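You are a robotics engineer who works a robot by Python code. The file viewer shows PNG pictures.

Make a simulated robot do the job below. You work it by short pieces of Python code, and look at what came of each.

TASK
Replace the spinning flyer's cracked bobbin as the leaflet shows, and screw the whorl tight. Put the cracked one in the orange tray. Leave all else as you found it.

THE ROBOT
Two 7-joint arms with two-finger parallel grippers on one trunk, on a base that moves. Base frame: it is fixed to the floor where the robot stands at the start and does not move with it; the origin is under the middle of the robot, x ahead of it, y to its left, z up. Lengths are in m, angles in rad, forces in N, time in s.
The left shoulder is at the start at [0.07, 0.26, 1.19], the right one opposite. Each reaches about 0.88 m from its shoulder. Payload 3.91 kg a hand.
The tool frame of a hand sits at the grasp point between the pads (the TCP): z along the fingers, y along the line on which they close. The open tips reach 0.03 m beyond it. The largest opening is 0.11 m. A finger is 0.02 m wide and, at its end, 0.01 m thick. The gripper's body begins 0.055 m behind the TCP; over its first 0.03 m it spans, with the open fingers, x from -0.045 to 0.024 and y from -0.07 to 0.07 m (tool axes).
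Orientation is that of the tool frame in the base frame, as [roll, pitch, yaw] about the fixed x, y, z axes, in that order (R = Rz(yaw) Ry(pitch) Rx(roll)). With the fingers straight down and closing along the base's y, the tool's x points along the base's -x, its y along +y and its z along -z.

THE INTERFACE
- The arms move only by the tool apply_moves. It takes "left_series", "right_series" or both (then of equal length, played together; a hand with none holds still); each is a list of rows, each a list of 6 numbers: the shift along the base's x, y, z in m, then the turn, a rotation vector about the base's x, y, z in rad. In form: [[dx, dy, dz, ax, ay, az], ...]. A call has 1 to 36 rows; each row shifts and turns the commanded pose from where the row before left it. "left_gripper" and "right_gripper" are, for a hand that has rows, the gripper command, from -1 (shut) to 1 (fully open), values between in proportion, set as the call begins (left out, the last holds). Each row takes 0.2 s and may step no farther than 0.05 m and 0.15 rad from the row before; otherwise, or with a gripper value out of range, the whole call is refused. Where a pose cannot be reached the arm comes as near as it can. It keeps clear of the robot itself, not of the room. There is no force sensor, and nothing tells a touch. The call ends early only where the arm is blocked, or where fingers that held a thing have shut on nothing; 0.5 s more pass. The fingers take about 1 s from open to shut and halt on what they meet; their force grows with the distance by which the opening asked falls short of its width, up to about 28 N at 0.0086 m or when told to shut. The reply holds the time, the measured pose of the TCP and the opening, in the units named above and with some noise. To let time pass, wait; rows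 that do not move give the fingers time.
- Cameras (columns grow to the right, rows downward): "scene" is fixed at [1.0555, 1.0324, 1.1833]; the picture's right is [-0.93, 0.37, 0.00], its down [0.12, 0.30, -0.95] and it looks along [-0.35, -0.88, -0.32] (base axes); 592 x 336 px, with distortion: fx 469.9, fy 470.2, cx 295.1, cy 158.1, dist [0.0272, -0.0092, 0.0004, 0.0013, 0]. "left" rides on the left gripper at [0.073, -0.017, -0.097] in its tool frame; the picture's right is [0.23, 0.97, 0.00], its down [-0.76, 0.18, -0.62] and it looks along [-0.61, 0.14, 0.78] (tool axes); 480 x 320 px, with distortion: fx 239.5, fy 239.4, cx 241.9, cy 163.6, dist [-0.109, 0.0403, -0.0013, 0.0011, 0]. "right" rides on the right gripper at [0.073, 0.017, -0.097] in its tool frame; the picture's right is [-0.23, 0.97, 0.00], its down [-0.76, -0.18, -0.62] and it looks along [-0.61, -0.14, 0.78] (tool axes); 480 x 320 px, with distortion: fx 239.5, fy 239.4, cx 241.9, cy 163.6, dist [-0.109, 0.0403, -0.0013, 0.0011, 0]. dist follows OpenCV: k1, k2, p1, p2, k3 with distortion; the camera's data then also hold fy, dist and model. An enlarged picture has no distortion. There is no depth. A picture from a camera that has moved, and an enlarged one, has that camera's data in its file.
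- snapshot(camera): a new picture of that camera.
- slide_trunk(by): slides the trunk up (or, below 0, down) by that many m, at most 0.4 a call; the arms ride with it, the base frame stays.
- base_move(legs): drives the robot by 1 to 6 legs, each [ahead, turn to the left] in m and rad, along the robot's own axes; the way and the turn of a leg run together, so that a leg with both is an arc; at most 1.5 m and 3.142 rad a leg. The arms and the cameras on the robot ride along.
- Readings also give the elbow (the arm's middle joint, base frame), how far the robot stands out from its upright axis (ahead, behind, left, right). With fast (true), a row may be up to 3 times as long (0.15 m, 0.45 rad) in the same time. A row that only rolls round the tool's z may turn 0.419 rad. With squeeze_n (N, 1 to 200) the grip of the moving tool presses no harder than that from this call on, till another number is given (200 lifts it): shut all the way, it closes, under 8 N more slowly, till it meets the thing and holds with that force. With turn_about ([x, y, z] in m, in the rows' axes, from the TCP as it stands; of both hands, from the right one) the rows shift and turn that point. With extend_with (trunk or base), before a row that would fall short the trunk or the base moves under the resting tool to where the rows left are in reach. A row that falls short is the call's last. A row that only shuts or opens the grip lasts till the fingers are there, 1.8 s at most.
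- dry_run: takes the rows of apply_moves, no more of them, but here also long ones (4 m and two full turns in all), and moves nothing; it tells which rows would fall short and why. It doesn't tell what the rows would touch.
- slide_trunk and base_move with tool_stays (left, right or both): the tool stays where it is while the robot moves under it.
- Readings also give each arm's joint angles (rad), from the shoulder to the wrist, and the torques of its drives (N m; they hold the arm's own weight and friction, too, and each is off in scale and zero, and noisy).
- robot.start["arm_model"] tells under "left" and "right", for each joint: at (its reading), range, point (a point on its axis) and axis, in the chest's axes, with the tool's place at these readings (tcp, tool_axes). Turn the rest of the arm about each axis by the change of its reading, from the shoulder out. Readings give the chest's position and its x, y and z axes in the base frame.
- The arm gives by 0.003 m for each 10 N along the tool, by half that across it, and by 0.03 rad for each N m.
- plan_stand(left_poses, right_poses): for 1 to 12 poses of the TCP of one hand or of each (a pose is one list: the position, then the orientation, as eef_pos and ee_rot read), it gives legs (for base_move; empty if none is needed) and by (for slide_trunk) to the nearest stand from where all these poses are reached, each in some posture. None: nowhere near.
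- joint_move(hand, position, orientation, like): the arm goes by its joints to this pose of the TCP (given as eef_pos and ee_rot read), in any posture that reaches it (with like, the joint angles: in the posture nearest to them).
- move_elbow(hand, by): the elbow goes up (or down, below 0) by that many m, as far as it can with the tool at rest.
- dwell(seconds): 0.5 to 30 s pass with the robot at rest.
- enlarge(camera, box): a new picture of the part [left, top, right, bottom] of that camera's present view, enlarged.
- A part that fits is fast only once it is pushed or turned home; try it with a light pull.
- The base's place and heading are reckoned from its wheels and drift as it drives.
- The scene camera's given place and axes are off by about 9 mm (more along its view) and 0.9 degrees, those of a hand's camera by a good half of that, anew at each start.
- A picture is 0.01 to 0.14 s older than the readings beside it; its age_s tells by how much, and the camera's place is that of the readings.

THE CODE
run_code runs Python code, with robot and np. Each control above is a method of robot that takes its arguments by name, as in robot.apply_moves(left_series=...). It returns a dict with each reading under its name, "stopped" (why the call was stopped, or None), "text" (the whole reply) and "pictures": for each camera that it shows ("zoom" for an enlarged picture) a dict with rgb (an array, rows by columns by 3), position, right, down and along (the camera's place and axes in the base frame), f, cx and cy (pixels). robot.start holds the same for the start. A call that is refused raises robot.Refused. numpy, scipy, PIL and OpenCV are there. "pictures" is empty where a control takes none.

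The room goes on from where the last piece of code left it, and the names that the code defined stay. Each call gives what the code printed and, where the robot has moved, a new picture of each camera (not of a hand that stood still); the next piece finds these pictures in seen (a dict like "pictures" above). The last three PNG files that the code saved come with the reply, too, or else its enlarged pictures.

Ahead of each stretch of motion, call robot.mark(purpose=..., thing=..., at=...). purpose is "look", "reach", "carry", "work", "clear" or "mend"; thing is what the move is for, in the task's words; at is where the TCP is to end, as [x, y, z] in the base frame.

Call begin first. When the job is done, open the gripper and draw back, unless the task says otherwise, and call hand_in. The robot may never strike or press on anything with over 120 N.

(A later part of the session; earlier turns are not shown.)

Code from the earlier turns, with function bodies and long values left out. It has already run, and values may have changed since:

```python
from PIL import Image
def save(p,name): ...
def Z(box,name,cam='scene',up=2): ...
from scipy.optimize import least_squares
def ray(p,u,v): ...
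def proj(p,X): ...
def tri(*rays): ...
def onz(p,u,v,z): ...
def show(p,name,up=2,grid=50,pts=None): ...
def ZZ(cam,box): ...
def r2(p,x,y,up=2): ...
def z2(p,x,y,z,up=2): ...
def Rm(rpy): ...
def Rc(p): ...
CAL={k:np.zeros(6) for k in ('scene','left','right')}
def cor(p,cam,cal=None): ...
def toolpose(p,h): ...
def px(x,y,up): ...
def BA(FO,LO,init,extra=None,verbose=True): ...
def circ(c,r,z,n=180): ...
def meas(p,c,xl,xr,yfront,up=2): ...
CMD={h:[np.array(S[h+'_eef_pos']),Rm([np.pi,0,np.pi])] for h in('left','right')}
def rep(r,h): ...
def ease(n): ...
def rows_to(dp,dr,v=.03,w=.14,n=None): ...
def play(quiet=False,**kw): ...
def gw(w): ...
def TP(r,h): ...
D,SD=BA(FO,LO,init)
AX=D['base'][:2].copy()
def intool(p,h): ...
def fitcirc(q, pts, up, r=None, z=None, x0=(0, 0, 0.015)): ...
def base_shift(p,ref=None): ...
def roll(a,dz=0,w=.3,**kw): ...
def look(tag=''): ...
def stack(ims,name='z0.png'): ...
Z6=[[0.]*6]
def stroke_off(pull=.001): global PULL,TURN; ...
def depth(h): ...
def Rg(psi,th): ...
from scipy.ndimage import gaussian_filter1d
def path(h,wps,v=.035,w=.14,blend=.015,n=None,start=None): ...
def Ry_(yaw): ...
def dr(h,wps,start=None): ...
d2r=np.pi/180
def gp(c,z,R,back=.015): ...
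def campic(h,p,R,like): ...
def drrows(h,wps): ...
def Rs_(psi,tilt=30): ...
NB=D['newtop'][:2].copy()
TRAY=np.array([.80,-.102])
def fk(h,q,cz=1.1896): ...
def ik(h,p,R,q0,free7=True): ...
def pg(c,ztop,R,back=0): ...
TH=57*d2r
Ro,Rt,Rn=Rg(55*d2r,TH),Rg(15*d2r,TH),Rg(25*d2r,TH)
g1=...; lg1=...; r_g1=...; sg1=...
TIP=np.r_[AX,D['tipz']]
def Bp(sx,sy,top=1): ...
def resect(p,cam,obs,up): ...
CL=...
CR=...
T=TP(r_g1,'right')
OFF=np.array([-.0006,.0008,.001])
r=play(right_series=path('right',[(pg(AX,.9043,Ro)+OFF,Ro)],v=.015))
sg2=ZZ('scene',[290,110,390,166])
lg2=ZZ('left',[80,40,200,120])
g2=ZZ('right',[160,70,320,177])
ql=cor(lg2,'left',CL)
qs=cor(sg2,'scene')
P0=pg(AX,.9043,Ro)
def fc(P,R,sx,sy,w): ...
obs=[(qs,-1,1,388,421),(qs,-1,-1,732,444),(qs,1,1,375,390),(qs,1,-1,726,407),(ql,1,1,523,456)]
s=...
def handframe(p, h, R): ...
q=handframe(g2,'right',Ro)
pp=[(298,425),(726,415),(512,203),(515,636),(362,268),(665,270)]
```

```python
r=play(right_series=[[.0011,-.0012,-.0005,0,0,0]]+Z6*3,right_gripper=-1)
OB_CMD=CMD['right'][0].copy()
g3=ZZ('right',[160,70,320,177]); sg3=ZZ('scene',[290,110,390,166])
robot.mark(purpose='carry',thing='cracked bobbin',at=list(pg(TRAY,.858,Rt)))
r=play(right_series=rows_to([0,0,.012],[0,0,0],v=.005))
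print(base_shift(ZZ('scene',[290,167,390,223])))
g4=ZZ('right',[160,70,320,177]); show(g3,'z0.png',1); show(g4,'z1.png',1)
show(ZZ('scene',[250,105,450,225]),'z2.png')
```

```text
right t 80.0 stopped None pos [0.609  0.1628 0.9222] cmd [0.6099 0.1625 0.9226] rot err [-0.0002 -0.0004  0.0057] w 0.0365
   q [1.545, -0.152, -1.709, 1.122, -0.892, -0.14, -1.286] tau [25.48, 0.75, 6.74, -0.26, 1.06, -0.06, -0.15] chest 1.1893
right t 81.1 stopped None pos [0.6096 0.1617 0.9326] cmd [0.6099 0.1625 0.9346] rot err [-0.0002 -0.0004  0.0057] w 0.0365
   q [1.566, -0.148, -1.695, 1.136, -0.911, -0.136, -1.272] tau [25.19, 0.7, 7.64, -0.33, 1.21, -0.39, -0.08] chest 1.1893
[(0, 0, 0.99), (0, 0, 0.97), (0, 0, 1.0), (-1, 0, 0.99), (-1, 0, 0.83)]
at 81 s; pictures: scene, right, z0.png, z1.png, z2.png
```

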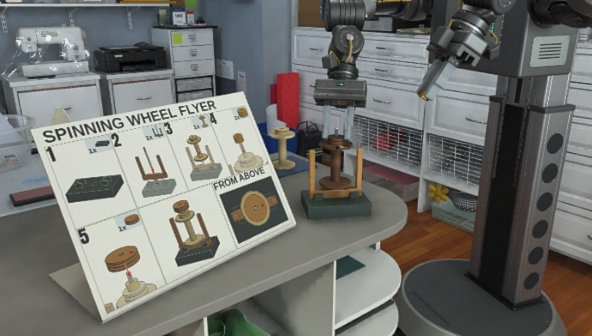

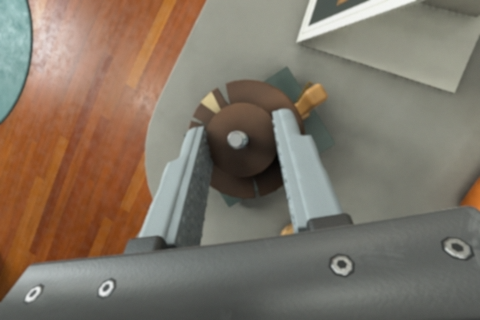

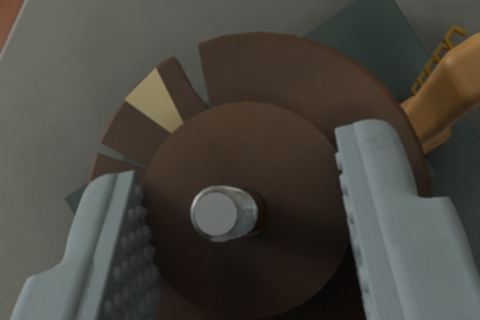

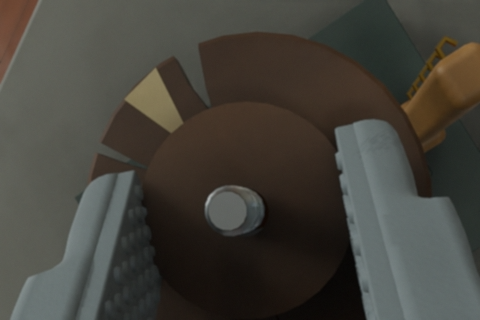

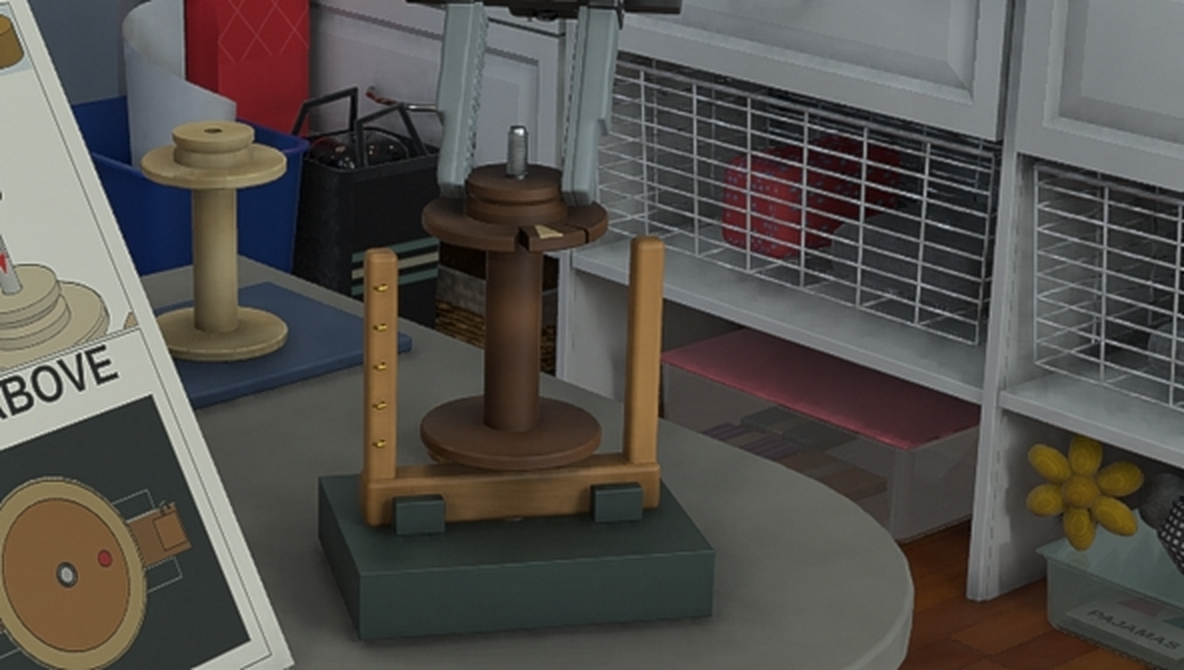

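```python
r=play(right_series=rows_to([0,0,.05],[0,0,0],v=.009))
bs=base_shift(ZZ('scene',[290,167,390,223]));print(bs)
if bs[3][1]>-3:
    r=play(right_series=rows_to([0,0,.093],[0,0,0],v=.012))
    print(base_shift(ZZ('scene',[290,167,390,223])))
r_g5=r; OBH_CMD=CMD['right'][0].copy()
sg5=ZZ('scene',[280,62,400,136]); show(sg5,'z1.png')
lg5=ZZ('left',[50,70,200,195]); show(lg5,'z2.png',3)
g5=ZZ('right',[160,70,320,177]); show(g5,'z0.png',2)
```

```text
right t 83.0 stopped None pos [0.6083 0.1615 0.9839] cmd [0.6099 0.1625 0.9846] rot err [-0.0002 -0.0004  0.0057] w 0.0365
   q [1.649, -0.147, -1.644, 1.15, -0.984, -0.089, -1.234] tau [24.87, 1.8, 7.38, -0.96, 1.21, -0.2, -0.14] chest 1.1893
[(0, 0, 0.99), (0, 0, 0.97), (0, 0, 0.99), (-1, 0, 0.99), (-1, 0, 0.88)]
right t 85.4 stopped None pos [0.6095 0.162  1.0747] cmd [0.6099 0.1625 1.0776] rot err [-0.0003 -0.0004  0.0037] w 0.0365
   q [1.805, -0.159, -1.564, 1.114, -1.101, 0.026, -1.203] tau [24.67, 3.47, 7.27, -1.14, 1.19, -0.17, -0.12] chest 1.1893
[(0, 0, 0.99), (0, 0, 0.97), (0, 0, 1.0), (0, 0, 0.99), (-1, 0, 0.87)]
at 85 s; pictures: scene, right, z1.png, z2.png, z0.png
```

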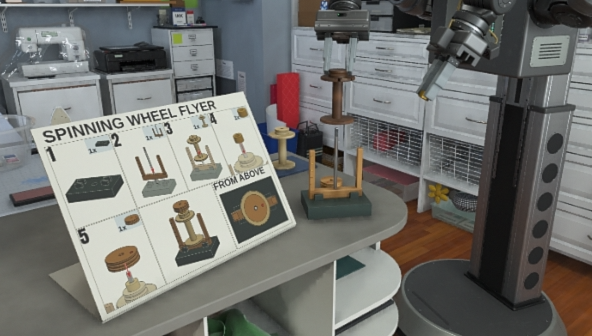

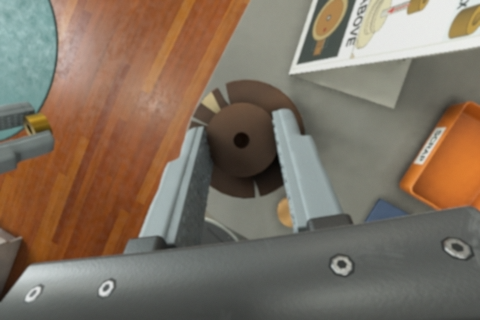

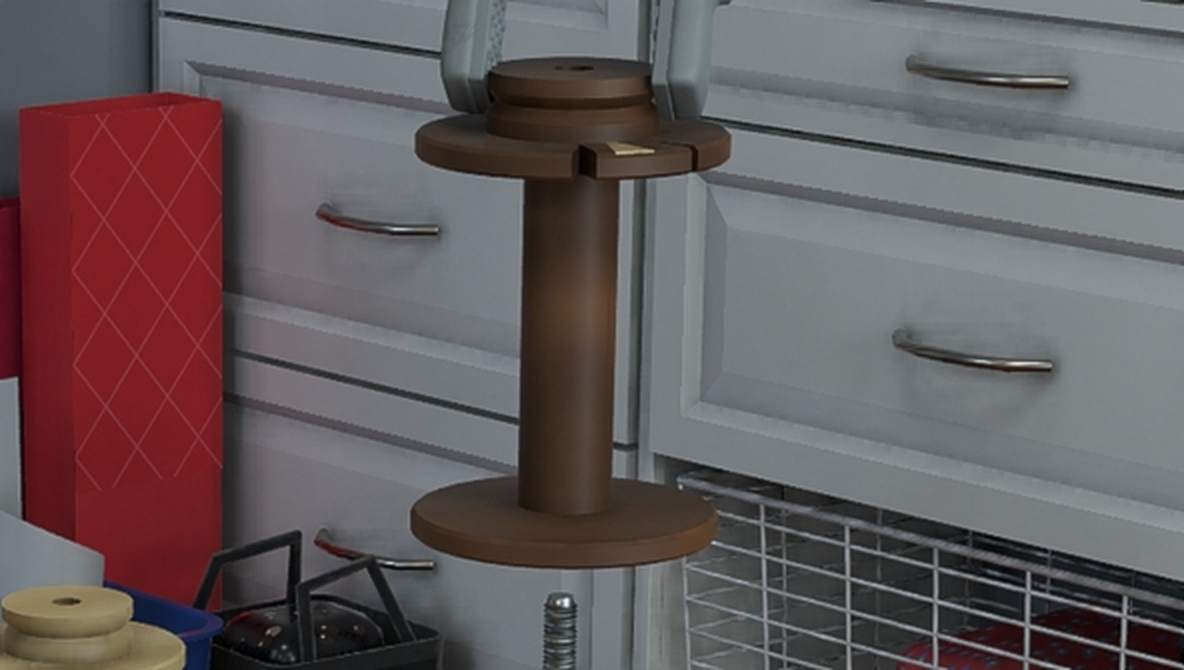

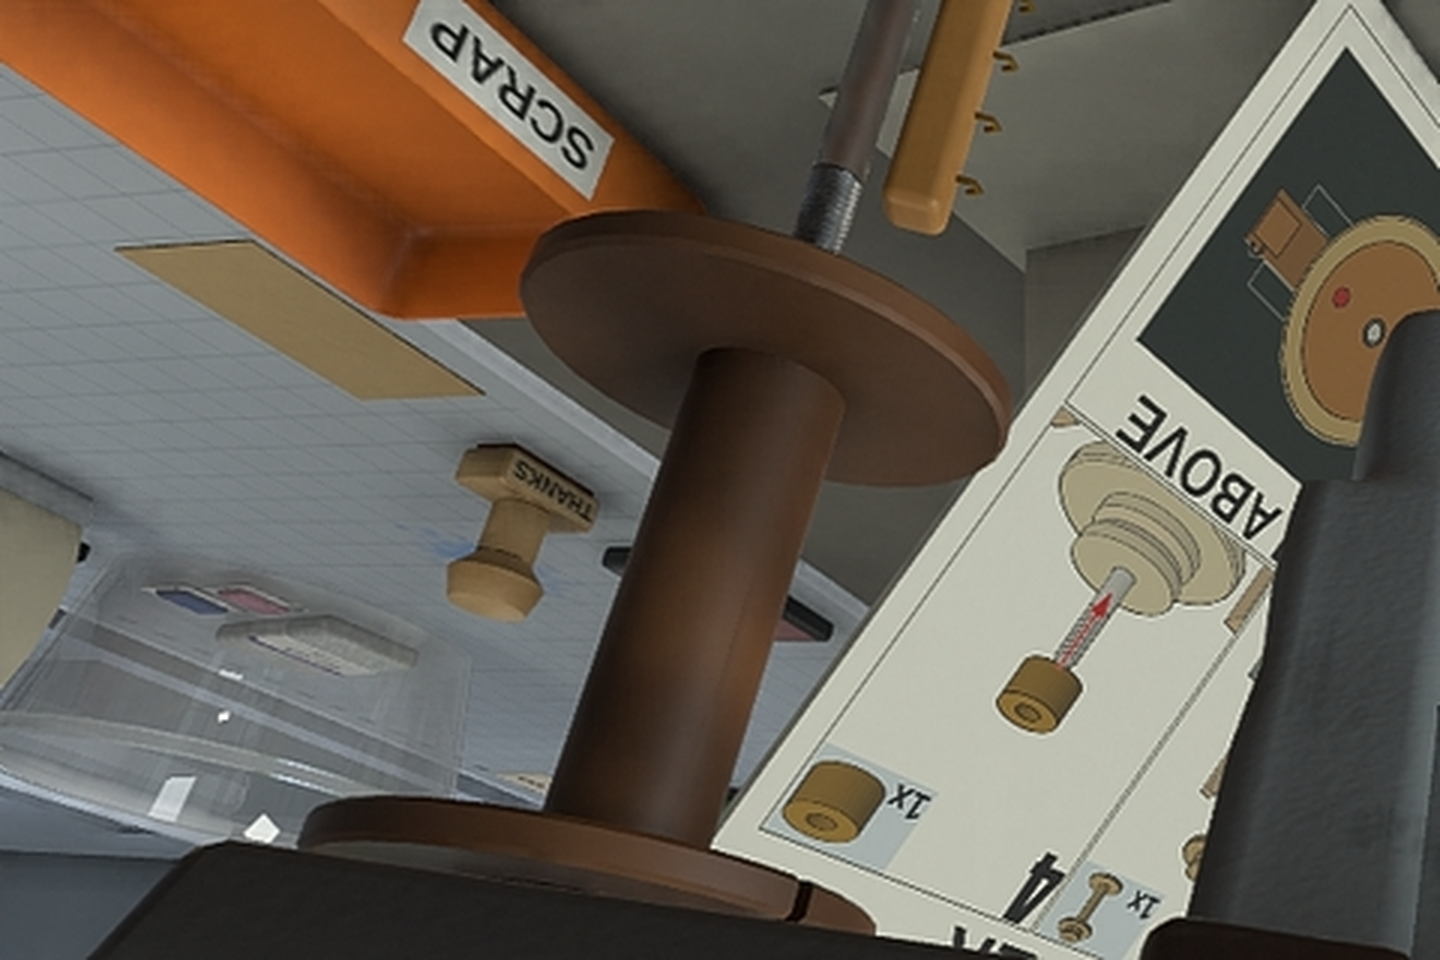

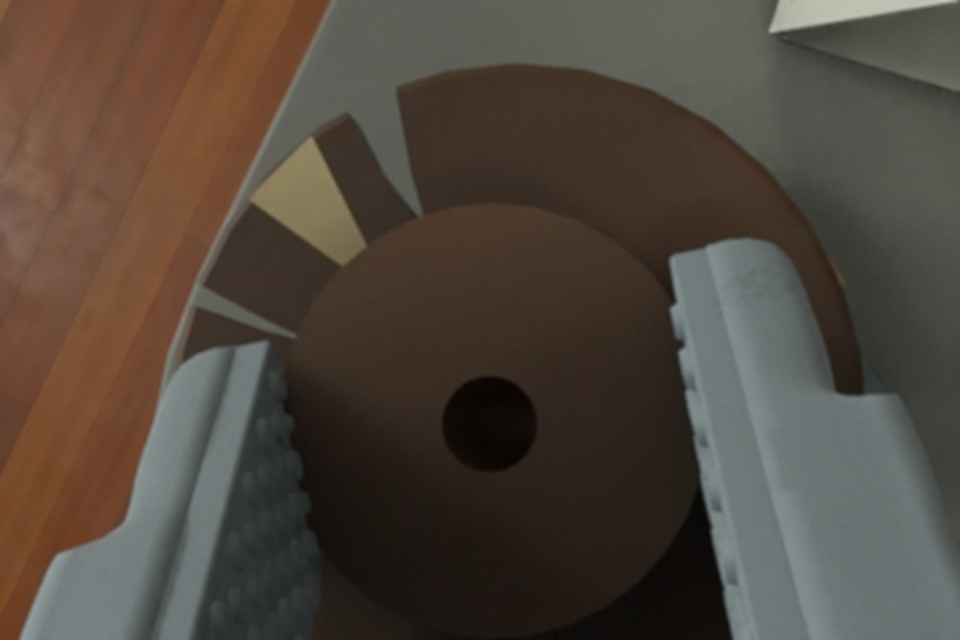

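```python
TRAY=np.array([.805,-.103])
robot.mark(purpose='carry',thing='cracked bobbin',at=list(pg(TRAY,.860,Rt)))
Rmid=Rg(32*d2r,TH)
rows=path('right',[(pg([.685,.01],1.05,Rmid),Rmid),(pg(TRAY,.985,Rt),Rt),(pg(TRAY,.872,Rt),None,.022)])
t=robot.dry_run(right_series=rows)['text'];print(t,len(rows))
if t.startswith('every'):
    r=play(right_series=rows); r_g6=r
    lg6=ZZ('left',[10,35,130,115]); show(lg6,'z2.png',3)
    g6=ZZ('right',[100,30,400,260]); show(g6,'z0.png',2)
    g6b=ZZ('right',[160,70,320,177])
```

```text
every row is in reach 18
right t 89.4 stopped None pos [ 0.7926 -0.1078  0.8877] cmd [ 0.793  -0.1062  0.8898] rot err [-0.      0.002   0.0015] w 0.0365
   q [1.487, 0.059, -1.756, 0.644, -0.848, -0.096, -1.232] tau [29.14, 0.53, 4.58, -0.56, 1.34, -0.18, -0.15] chest 1.1893
at 89 s; pictures: scene, right, z2.png, z0.png
```

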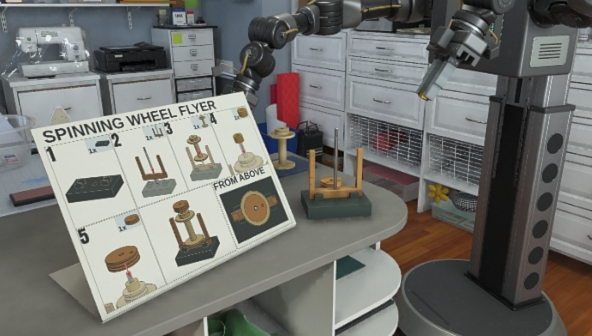

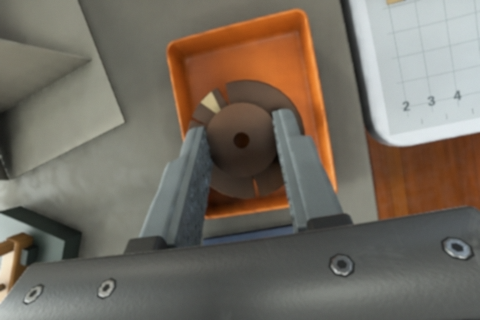

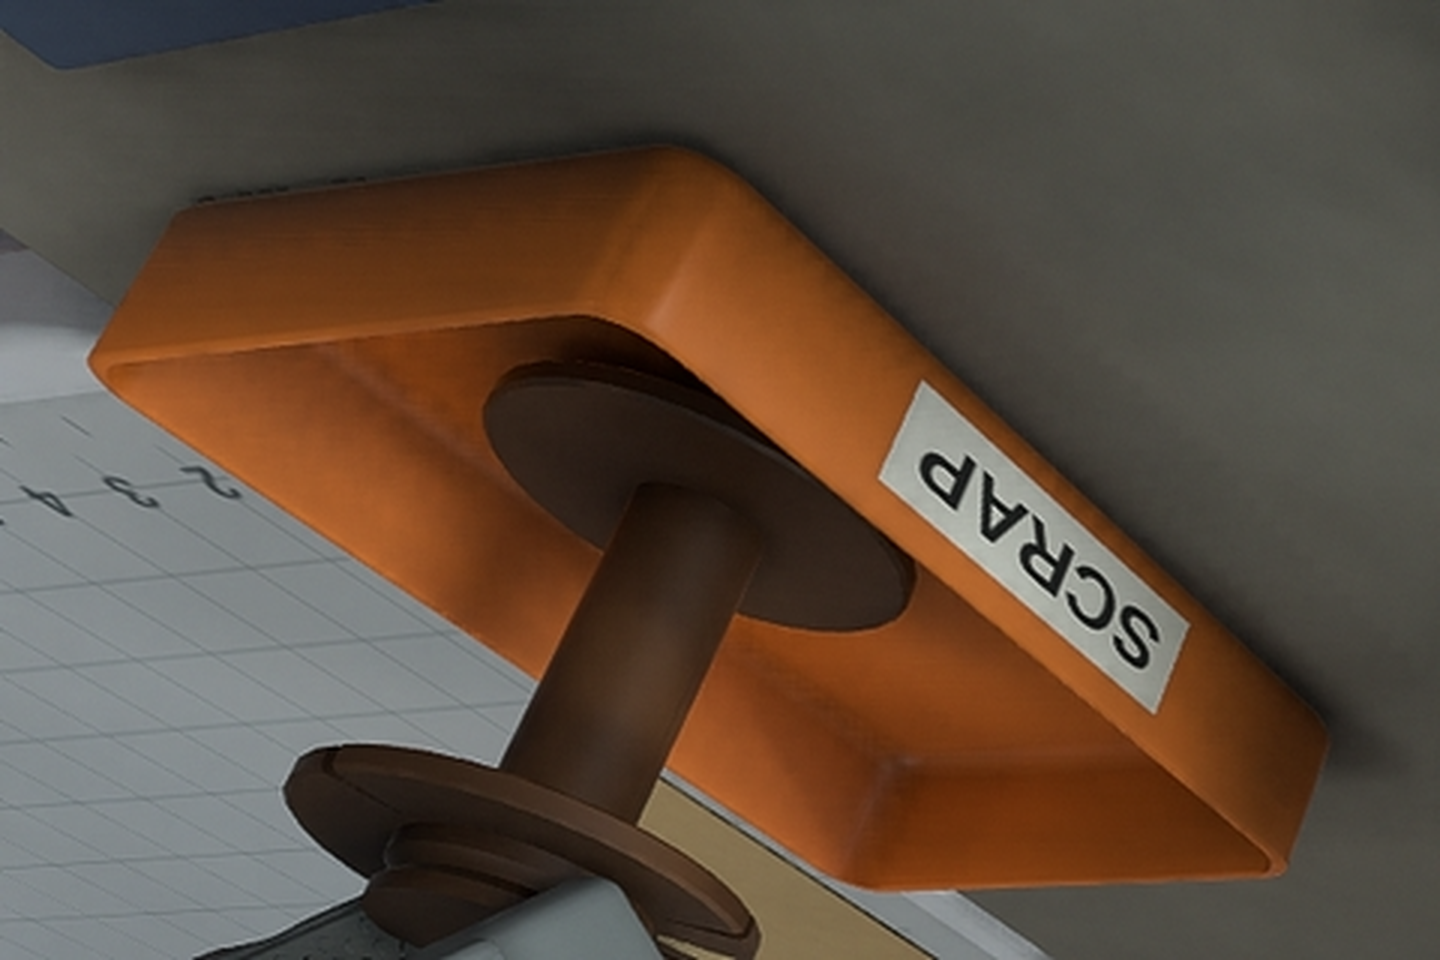

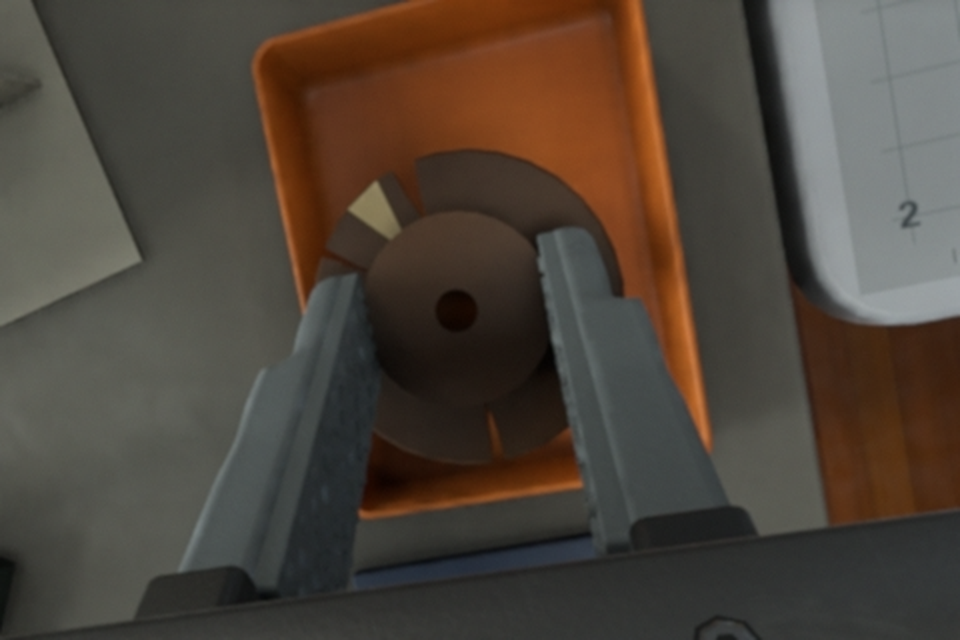

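```python
r=play(right_series=rows_to([0,0,-.0128],[0,0,0],v=.004))
la=ZZ('left',[10,35,130,115])
robot.mark(purpose='clear',thing='cracked bobbin',at=list(pg(TRAY,.905,Rt)))
r=play(right_series=Z6,right_gripper=gw(.062))
lb=ZZ('left',[10,35,130,115]); stack([Image.fromarray(la['rgb']),Image.fromarray(lb['rgb'])],'z2.png')
robot.mark(purpose='reach',thing='new bobbin',at=list(pg(NB,.863,Rn)))
rows=path('right',[(pg(TRAY,.865,Rt,.05),Rt),(pg(NB,.885,Rn,.03),Rn)],v=.03)
r=play(right_series=rows); r_g7=r
g7=ZZ('right',[160,50,320,157]); show(g7,'z0.png',2)
sg7=ZZ('scene',[235,95,335,151]); show(sg7,'z1.png')
```

```text
right t 91.0 stopped None pos [ 0.7917 -0.1089  0.875 ] cmd [ 0.793  -0.1062  0.877 ] rot err [-0.      0.002   0.0015] w 0.0365
   q [1.464, 0.051, -1.763, 0.62, -0.826, -0.093, -1.243] tau [28.43, 0.01, 3.92, -0.64, 1.18, -0.14, -0.17] chest 1.1893
right t 91.8 stopped None pos [ 0.7919 -0.1085  0.8747] cmd [ 0.793  -0.1062  0.877 ] rot err [-0.0018  0.0015  0.0003] w 0.0622
   q [1.464, 0.047, -1.765, 0.616, -0.826, -0.091, -1.243] tau [28.17, 0.65, 4.89, -1.02, 1.12, -0.19, -0.1] chest 1.1893
right t 94.3 stopped None pos [ 0.6017 -0.1447  0.9259] cmd [ 0.6028 -0.1425  0.9279] rot err [-0.0004 -0.0024 -0.0052] w 0.0622
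   q [1.531, 0.557, -1.637, 1.843, -1.077, -0.475, -0.833] tau [22.6, 0.76, 8.25, 0.02, 0.88, -0.32, -0.12] chest 1.1893
at 94 s; pictures: scene, right, z2.png, z0.png, z1.png
```

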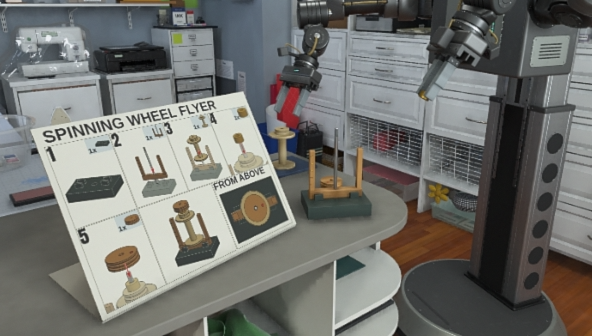

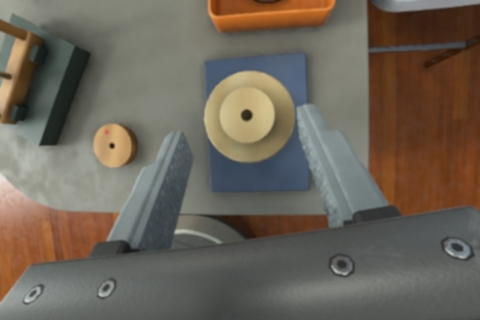

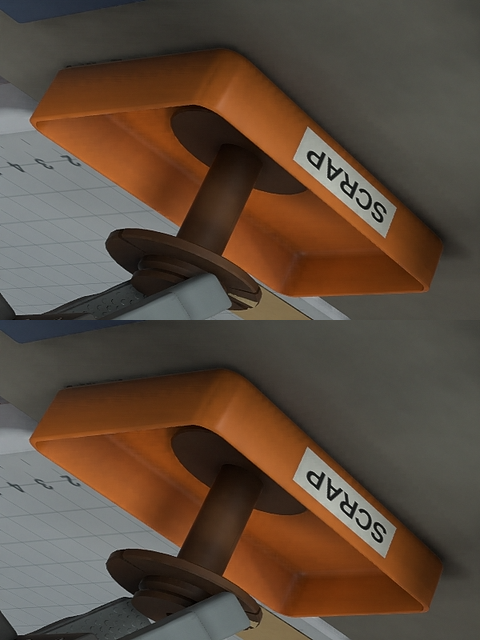

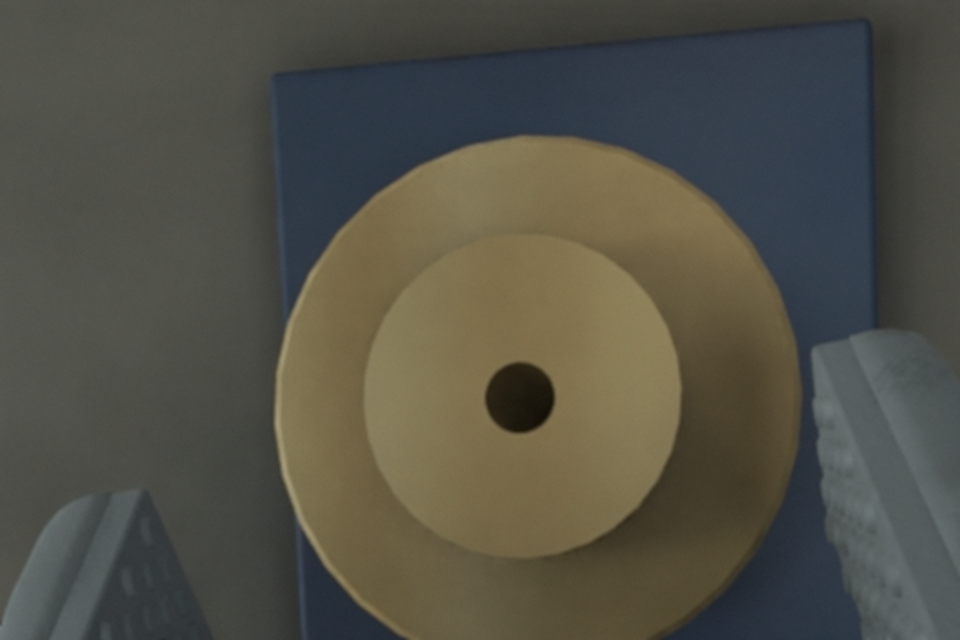

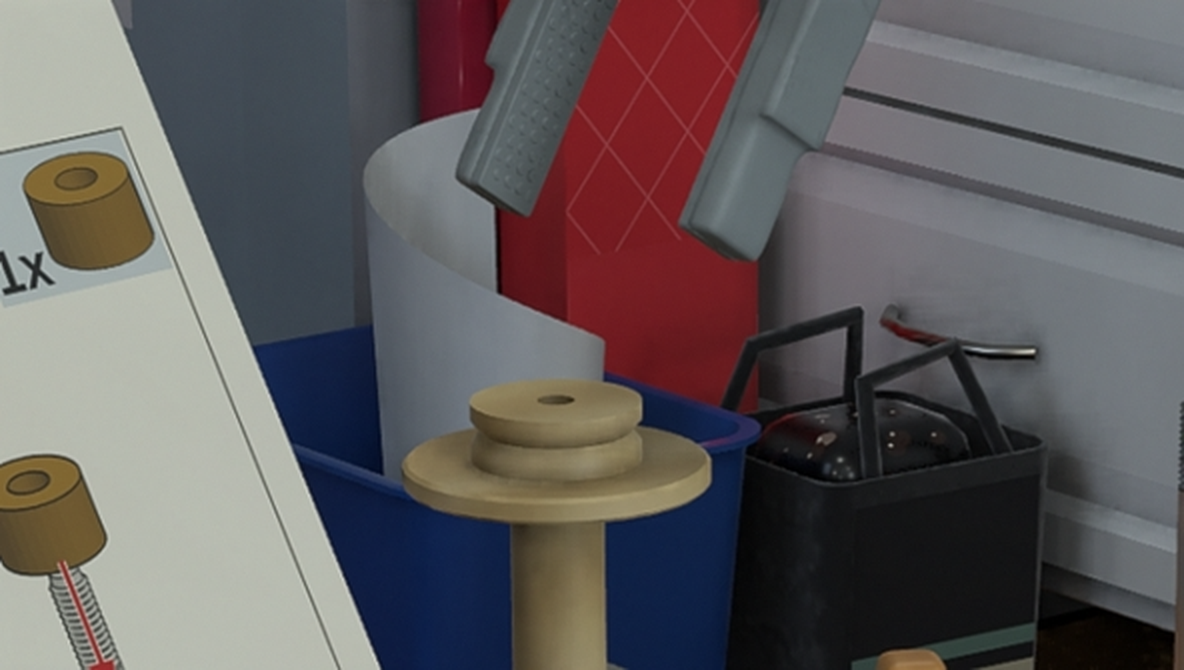

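```python
from scipy.ndimage import map_coordinates, gaussian_filter
def edgefit(q,c,r,z,rng=6,free='z',amin=0,amax=360,verbose=True):
    img=gaussian_filter(q['rgb'].astype(float).mean(2),.7)
    for it in range(2):
        X=circ(c,r,z,120); uv=proj(q,X); nn=proj(q,circ(c,r*1.02,z,120))-uv; nn/=np.linalg.norm(nn,axis=1)[:,None]
        pts=[]
        for k,(u,n_) in enumerate(zip(uv,nn)):
            if not(3<u[0]<img.shape[1]-4 and 3<u[1]<img.shape[0]-4): continue
            t=np.arange(-rng,rng+.01,.1); P=u+t[:,None]*n_; v=map_coordinates(img,[P[:,1],P[:,0]],order=3,mode='nearest'); g=np.abs(np.gradient(v,t))
            if g.max()>1.0: pts.append(P[g.argmax()])
        def f(v):
            zz=v[2] if free=='z' else z; rr=r if free=='z' else v[2]
            return np.array([np.linalg.norm(onz(q,*p_,zz)[:2]-v[:2])-rr for p_ in pts])
        s=least_squares(f,[c[0],c[1],z if free=='z' else r],x_scale=.001,loss='cauchy',f_scale=.0001)
        c=s.x[:2]
        if free=='z': z=s.x[2]
        else: r=s.x[2]
        rng=2.5
    if verbose: print('fit',s.x,len(pts),np.median(np.abs(s.fun)))
    return s.x
q=handframe(g5,'right',Rn); a0=z2(q,490,423,-.0183); REF=edgefit(q,a0,.0198,-.0183); print(a0)
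q=handframe(g7,'right',Rn); a1=z2(q,520,397.5,-.063); cur=edgefit(q,a1,.0198,-.063); print(a1)
tgt=CMD['right'][0]+cur-REF; print(tgt,pg(NB,.863,Rn))
qs=cor(sg7,'scene')
for sx,sy in((1,-1),(-1,-1),(1,1),(-1,1)): print(sx,sy,(proj(qs,fc(np.r_[NB,.863]-cur,Rn,sx,sy,.0622))+.5)*2-.5)
```

```text
fit [ 0.011   0.0053 -0.0174] 108 4.8472471409370665e-05
[ 0.0111  0.0053 -0.0183]
fit [ 0.0276  0.0116 -0.0634] 119 2.287964096111747e-05
[ 0.0276  0.0115 -0.063 ]
[ 0.6194 -0.1362  0.8819] [ 0.6176 -0.1356  0.8808]
1 -1 [[674.0339 226.1187]]
-1 -1 [[724.3938 260.6007]]
1 1 [[476.7452 186.257 ]]
-1 1 [[527.7635 220.1096]]
at 94 s; pictures: none, as the robot has not moved
```

```python
tgt[2]=.8814
r=play(right_series=path('right',[(tgt,Rn)],v=.015))
g8=ZZ('right',[160,70,320,177]); q=handframe(g8,'right',Rn); cur=edgefit(q,REF,.0198,REF[2],rng=10); print(cur-REF)
d=cur-REF
if np.abs(d).max()<.0025:
    r=play(right_series=[list(np.r_[d,0,0,0])]+Z6*3,right_gripper=-1)
g9=ZZ('right',[160,70,320,177]); show(g9,'z0.png',2)
show(ZZ('scene',[235,115,335,171]),'z1.png')
```

```text
right t 95.9 stopped None pos [ 0.618  -0.1383  0.8804] cmd [ 0.6194 -0.1362  0.8814] rot err [ 0.0008 -0.003  -0.0007] w 0.0622
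   q [1.457, 0.52, -1.686, 1.721, -0.949, -0.496, -0.955] tau [23.48, 1.91, 7.95, 0.87, 1.04, -0.5, -0.13] chest 1.1883
fit [ 0.0104  0.0048 -0.0178] 106 2.174706319351717e-05
[-0.0006 -0.0005 -0.0004]
right t 97.3 stopped None pos [ 0.6168 -0.1393  0.8804] cmd [ 0.6187 -0.1366  0.881 ] rot err [ 0.0022 -0.0035 -0.003 ] w 0.0385
   q [1.457, 0.524, -1.686, 1.726, -0.948, -0.499, -0.955] tau [23.13, 1.24, 7.98, 0.87, 0.8, -0.24, -0.2] chest 1.1883
at 97 s; pictures: scene, right, z0.png, z1.png
```

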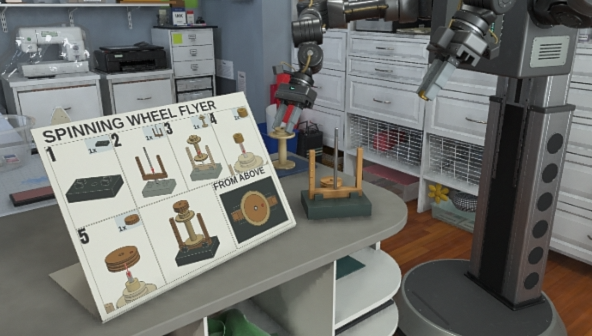

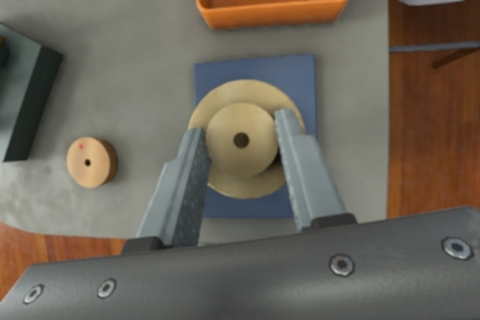

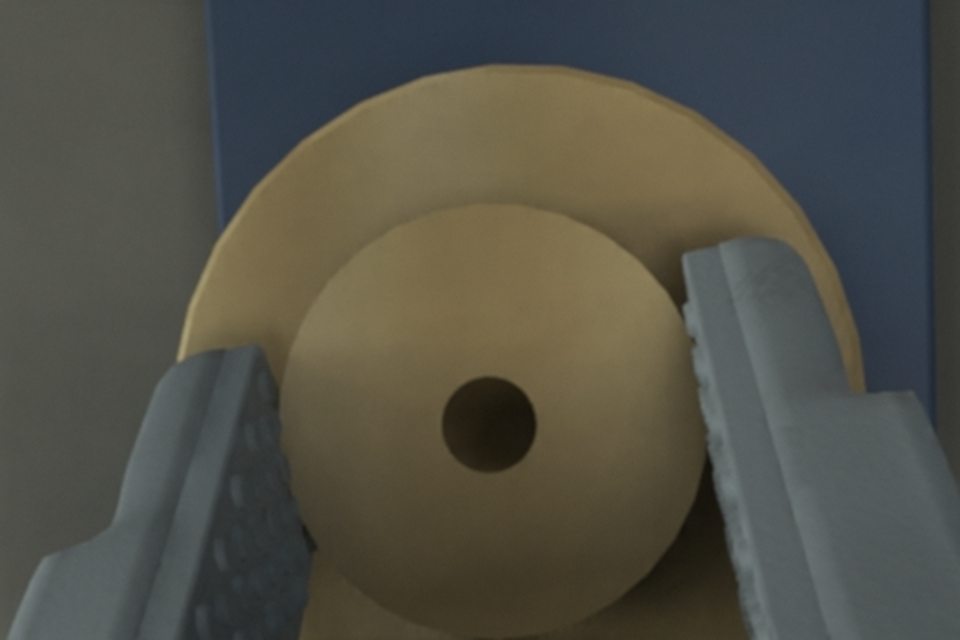

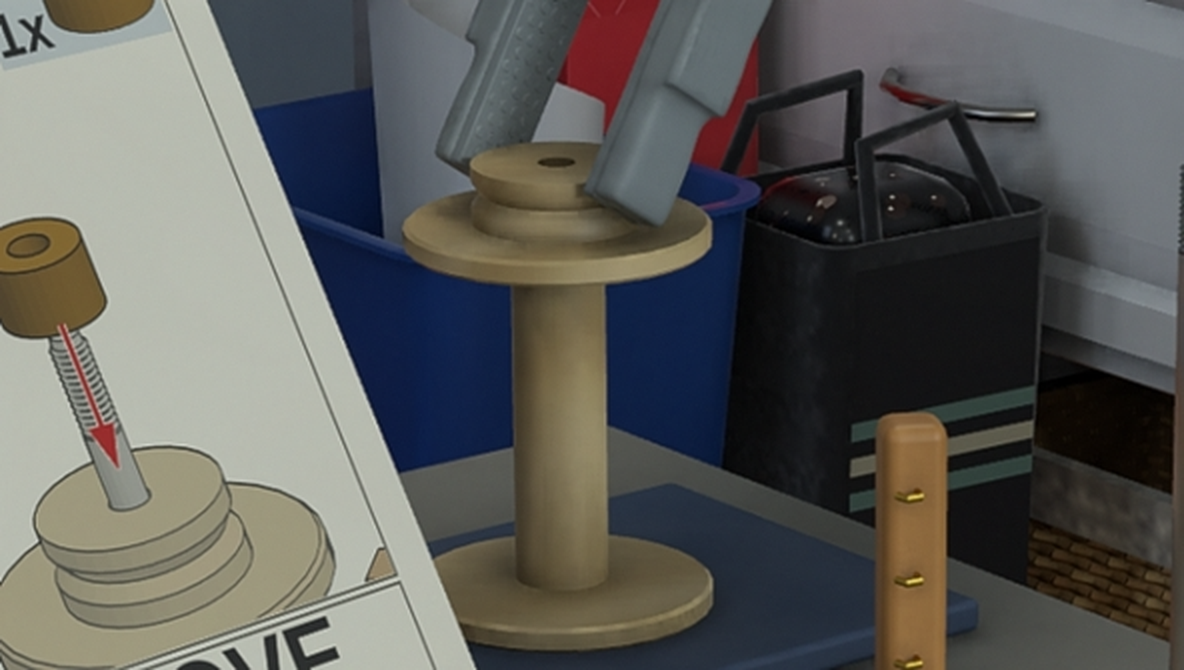

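```python
SB=[290,88,390,144]; LB=[85,70,185,137]
s_sh=ZZ('scene',SB); l_sh=ZZ('left',LB); s_sh2=ZZ('scene',[270,120,410,200])
robot.mark(purpose='carry',thing='new bobbin',at=list(OB_CMD))
p0=CMD['right'][0]
rows=path('right',[(p0+[0,0,.04],None,.025),([.612,.03,1.085],Rg(45*d2r,TH)),(OBH_CMD+[0,0,.008],Ro),(OBH_CMD-[0,0,.005],Ro,.006)],blend=.02)
t=robot.dry_run(right_series=rows)['text'];print(t,len(rows))
if t.startswith('every'):
    r=play(right_series=rows)
    s_a=ZZ('scene',SB); l_a=ZZ('left',LB); s_b=ZZ('scene',[280,62,400,136]); l_b=ZZ('left',[50,70,200,195])
    show(s_b,'z0.png');show(l_b,'z1.png',3); stack([Image.fromarray(s_sh2['rgb']),Image.fromarray(l_sh['rgb'])],'z2.png')
```

```text
every row is in reach 17
right t 101.2 stopped None pos [0.6108 0.1616 1.0705] cmd [0.6099 0.1625 1.0726] rot err [-0.0022 -0.0032 -0.0014] w 0.0385
   q [1.801, -0.154, -1.578, 1.127, -1.087, 0.017, -1.189] tau [23.93, 4.48, 6.84, -1.05, 1.32, -0.38, -0.14] chest 1.1889
at 101 s; pictures: scene, right, z0.png, z1.png, z2.png
```

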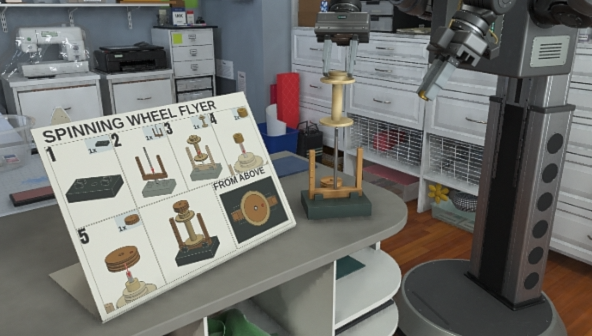

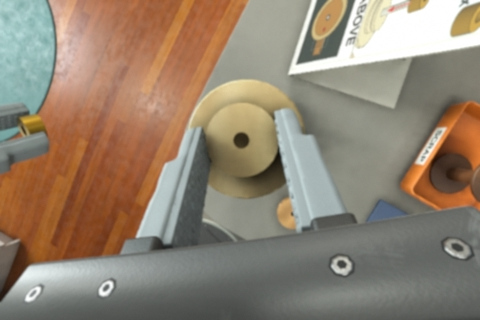

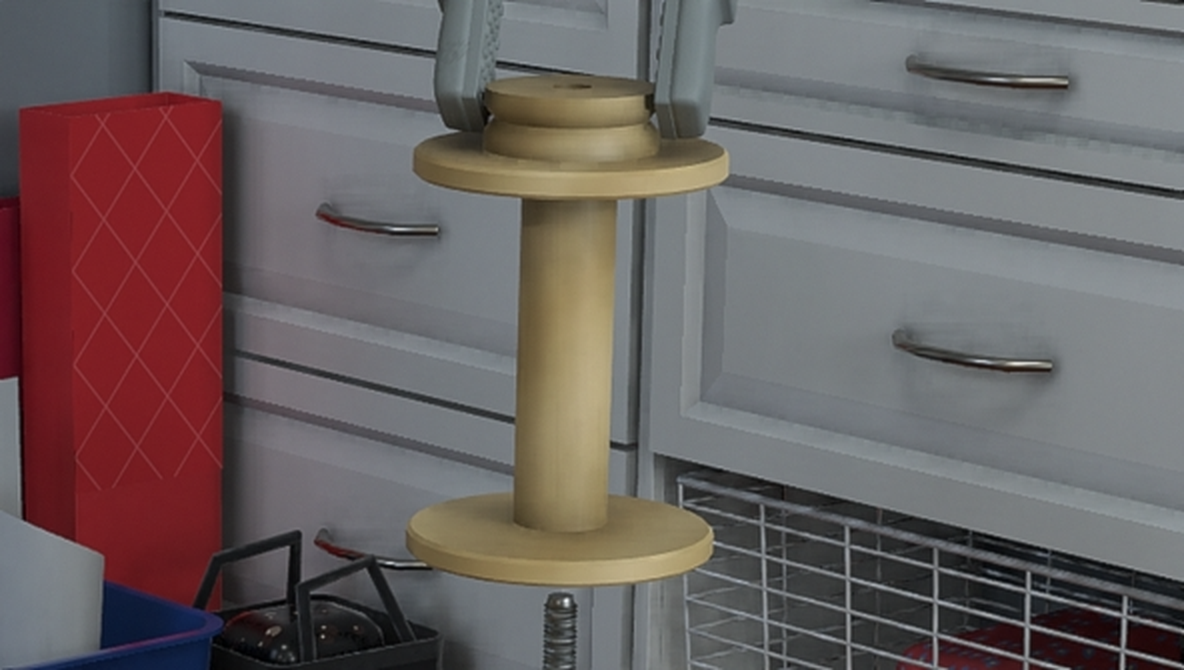

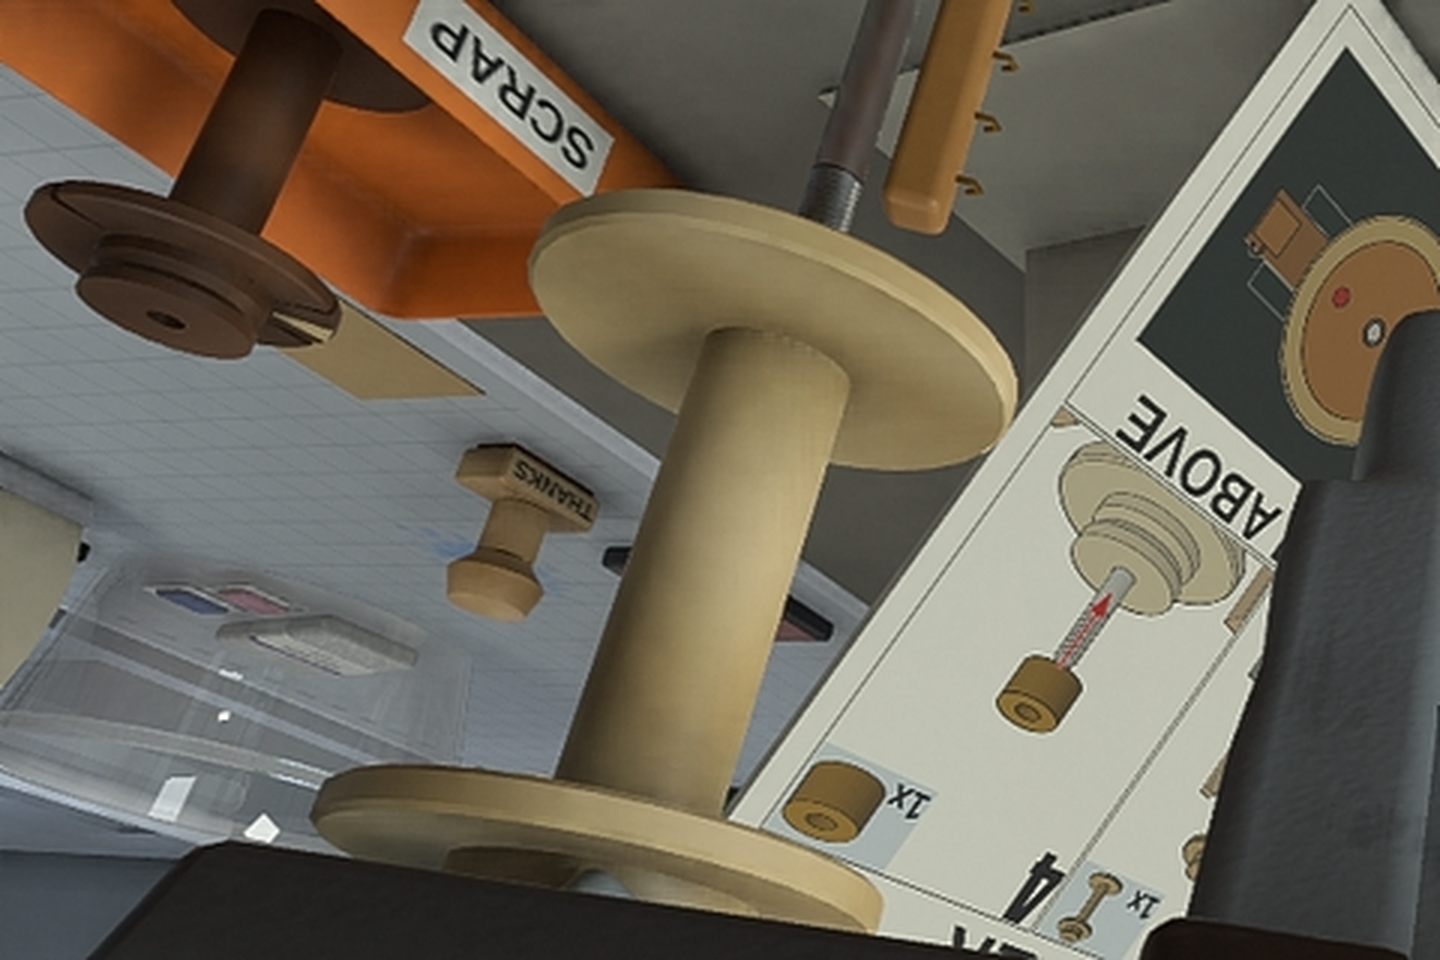

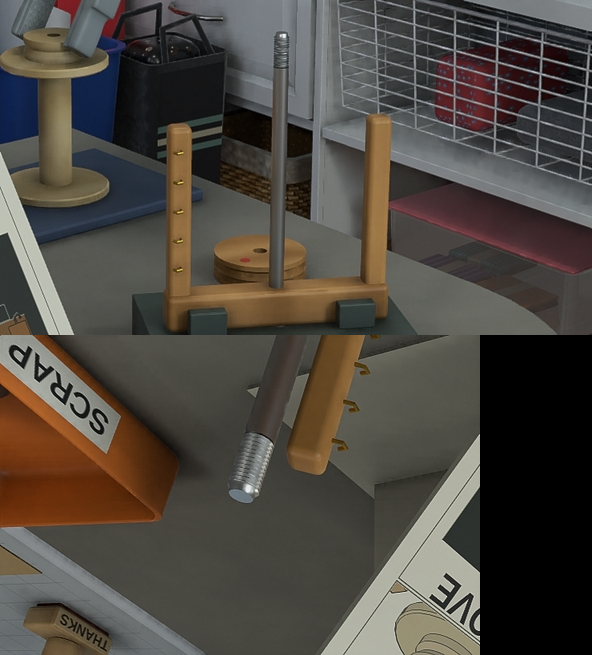

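```python
def cylplane(q,c,r,z0,z1,rng=.002):
    img=gaussian_filter(q['rgb'].astype(float),(.7,.7,0))
    v=np.r_[c[:2]-q['position'][:2],0];v/=np.linalg.norm(v); lat=np.array([-v[1],v[0],0])
    zs=np.linspace(z0,z1,40); out=[]
    for sgn in(-1,1):
        e=[]
        for z in zs:
            t=sgn*r+np.linspace(-rng,rng,161); uv=proj(q,np.r_[c[:2],z]+t[:,None]*lat)
            g=np.sqrt(sum(np.gradient(map_coordinates(img[...,k],[uv[:,1],uv[:,0]],order=1,mode='nearest'))**2 for k in range(3)))
            g=gaussian_filter1d(g,8); e.append(t[g.argmax()])
        e=np.array(e); zm=zs.mean()
        s=least_squares(lambda w:w[0]+w[1]*(zs-zm)-e,[np.median(e),0],loss='cauchy',f_scale=.0001,x_scale=[.001,.01]); out.append(np.r_[s.x,np.median(np.abs(s.fun))])
    m=(out[0]+out[1])/2
    print('  r',round((out[1][0]-out[0][0])/2,5),'res',round(m[2],5),'slope',round(m[1],4))
    return lat[:2],lambda z:m[0]+m[1]*(z-zm)
def axis(qs,ql,c,r,zs,zl,rng=.002):
    (l1,f1),(l2,f2)=cylplane(qs,c,r,*zs,rng),cylplane(ql,c,r,*zl,rng)
    return lambda z:c[:2]+np.linalg.solve(np.array([l1,l2]),[f1(z),f2(z)])
s_c=ZZ('scene',[285,125,395,187]); l_c=ZZ('left',[90,20,210,100])
sh=axis(cor(s_c,'scene'),cor(l_c,'left',CL),AX,.004,(.82,.912),(.835,.912))
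bo=axis(cor(s_b,'scene'),cor(l_b,'left',CL),AX,.0108,(.965,1.02),(.972,1.02))
ob=axis(cor(sg5,'scene'),cor(lg5,'left',CL),AX,.0108,(.97,1.025),(.977,1.025))
print('shaft',sh(.9345),sh(.8345)); print('new',bo(.946),bo(1.046)); print('old',ob(.95),ob(1.05))
print(tri(r2(cor(s_b,'scene'),560.5,596),ray(cor(l_sh,'left',CL),241.5,496-335)))
```

```text
r 0.00399 res 5e-05 slope 0.0007
  r 0.0039 res 0.0001 slope 0.0013
  r 0.0109 res 4e-05 slope -0.0067
  r 0.01092 res 2e-05 slope 0.002
  r 0.01086 res 4e-05 slope 0.0004
  r 0.01087 res 4e-05 slope 0.0041
shaft [0.6167 0.1726] [0.6166 0.1725]
new [0.6175 0.1724] [0.617  0.1729]
old [0.6166 0.1729] [0.6168 0.1733]
(array([0.617 , 0.173 , 0.9346]), [np.float64(7.44776914483496e-05), np.float64(7.447769144850299e-05)])
at 101 s; pictures: 196_zoom.png, 197_zoom.png
```

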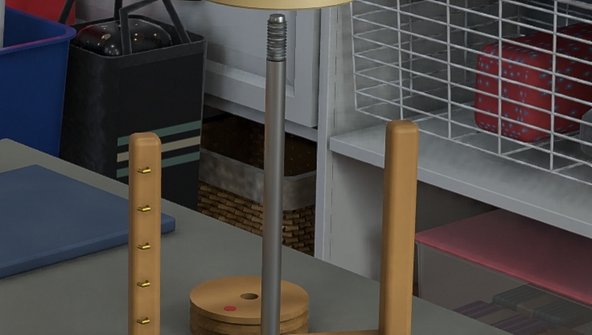

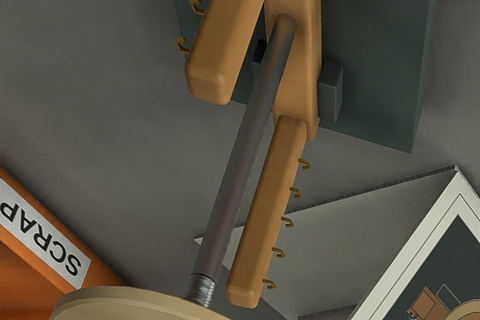

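```python
r=play(right_series=rows_to([0,0,-.008],[.0035,.005,0],v=.003))
def bob(dz):
    global s_b,l_b
    s_b=ZZ('scene',[280,62+int(dz*430),400,136+int(dz*430)]); l_b=ZZ('left',[50,max(0,70-int(dz*600)),200,max(0,70-int(dz*600))+125])
    bo=axis(cor(s_b,'scene'),cor(l_b,'left',CL),AX,.0108,(.965-dz,1.015-dz),(.972-dz,1.01-dz))
    print('new',bo(.946-dz),bo(1.046-dz)); return bo
bo=bob(.008); show(s_b,'z0.png')
```

```text
right t 102.2 stopped None pos [0.6093 0.1601 1.0634] cmd [0.6099 0.1625 1.0646] rot err [-0.0024 -0.     -0.0009] w 0.0385
   q [1.787, -0.152, -1.581, 1.131, -1.079, 0.014, -1.19] tau [24.86, 3.87, 7.12, -1.11, 1.27, -0.37, -0.14] chest 1.1889
  r 0.01088 res 4e-05 slope 0.0037
  r 0.01092 res 4e-05 slope 0.0021
new [0.6163 0.1724] [0.6167 0.1724]
at 102 s; pictures: scene, right, z0.png
```

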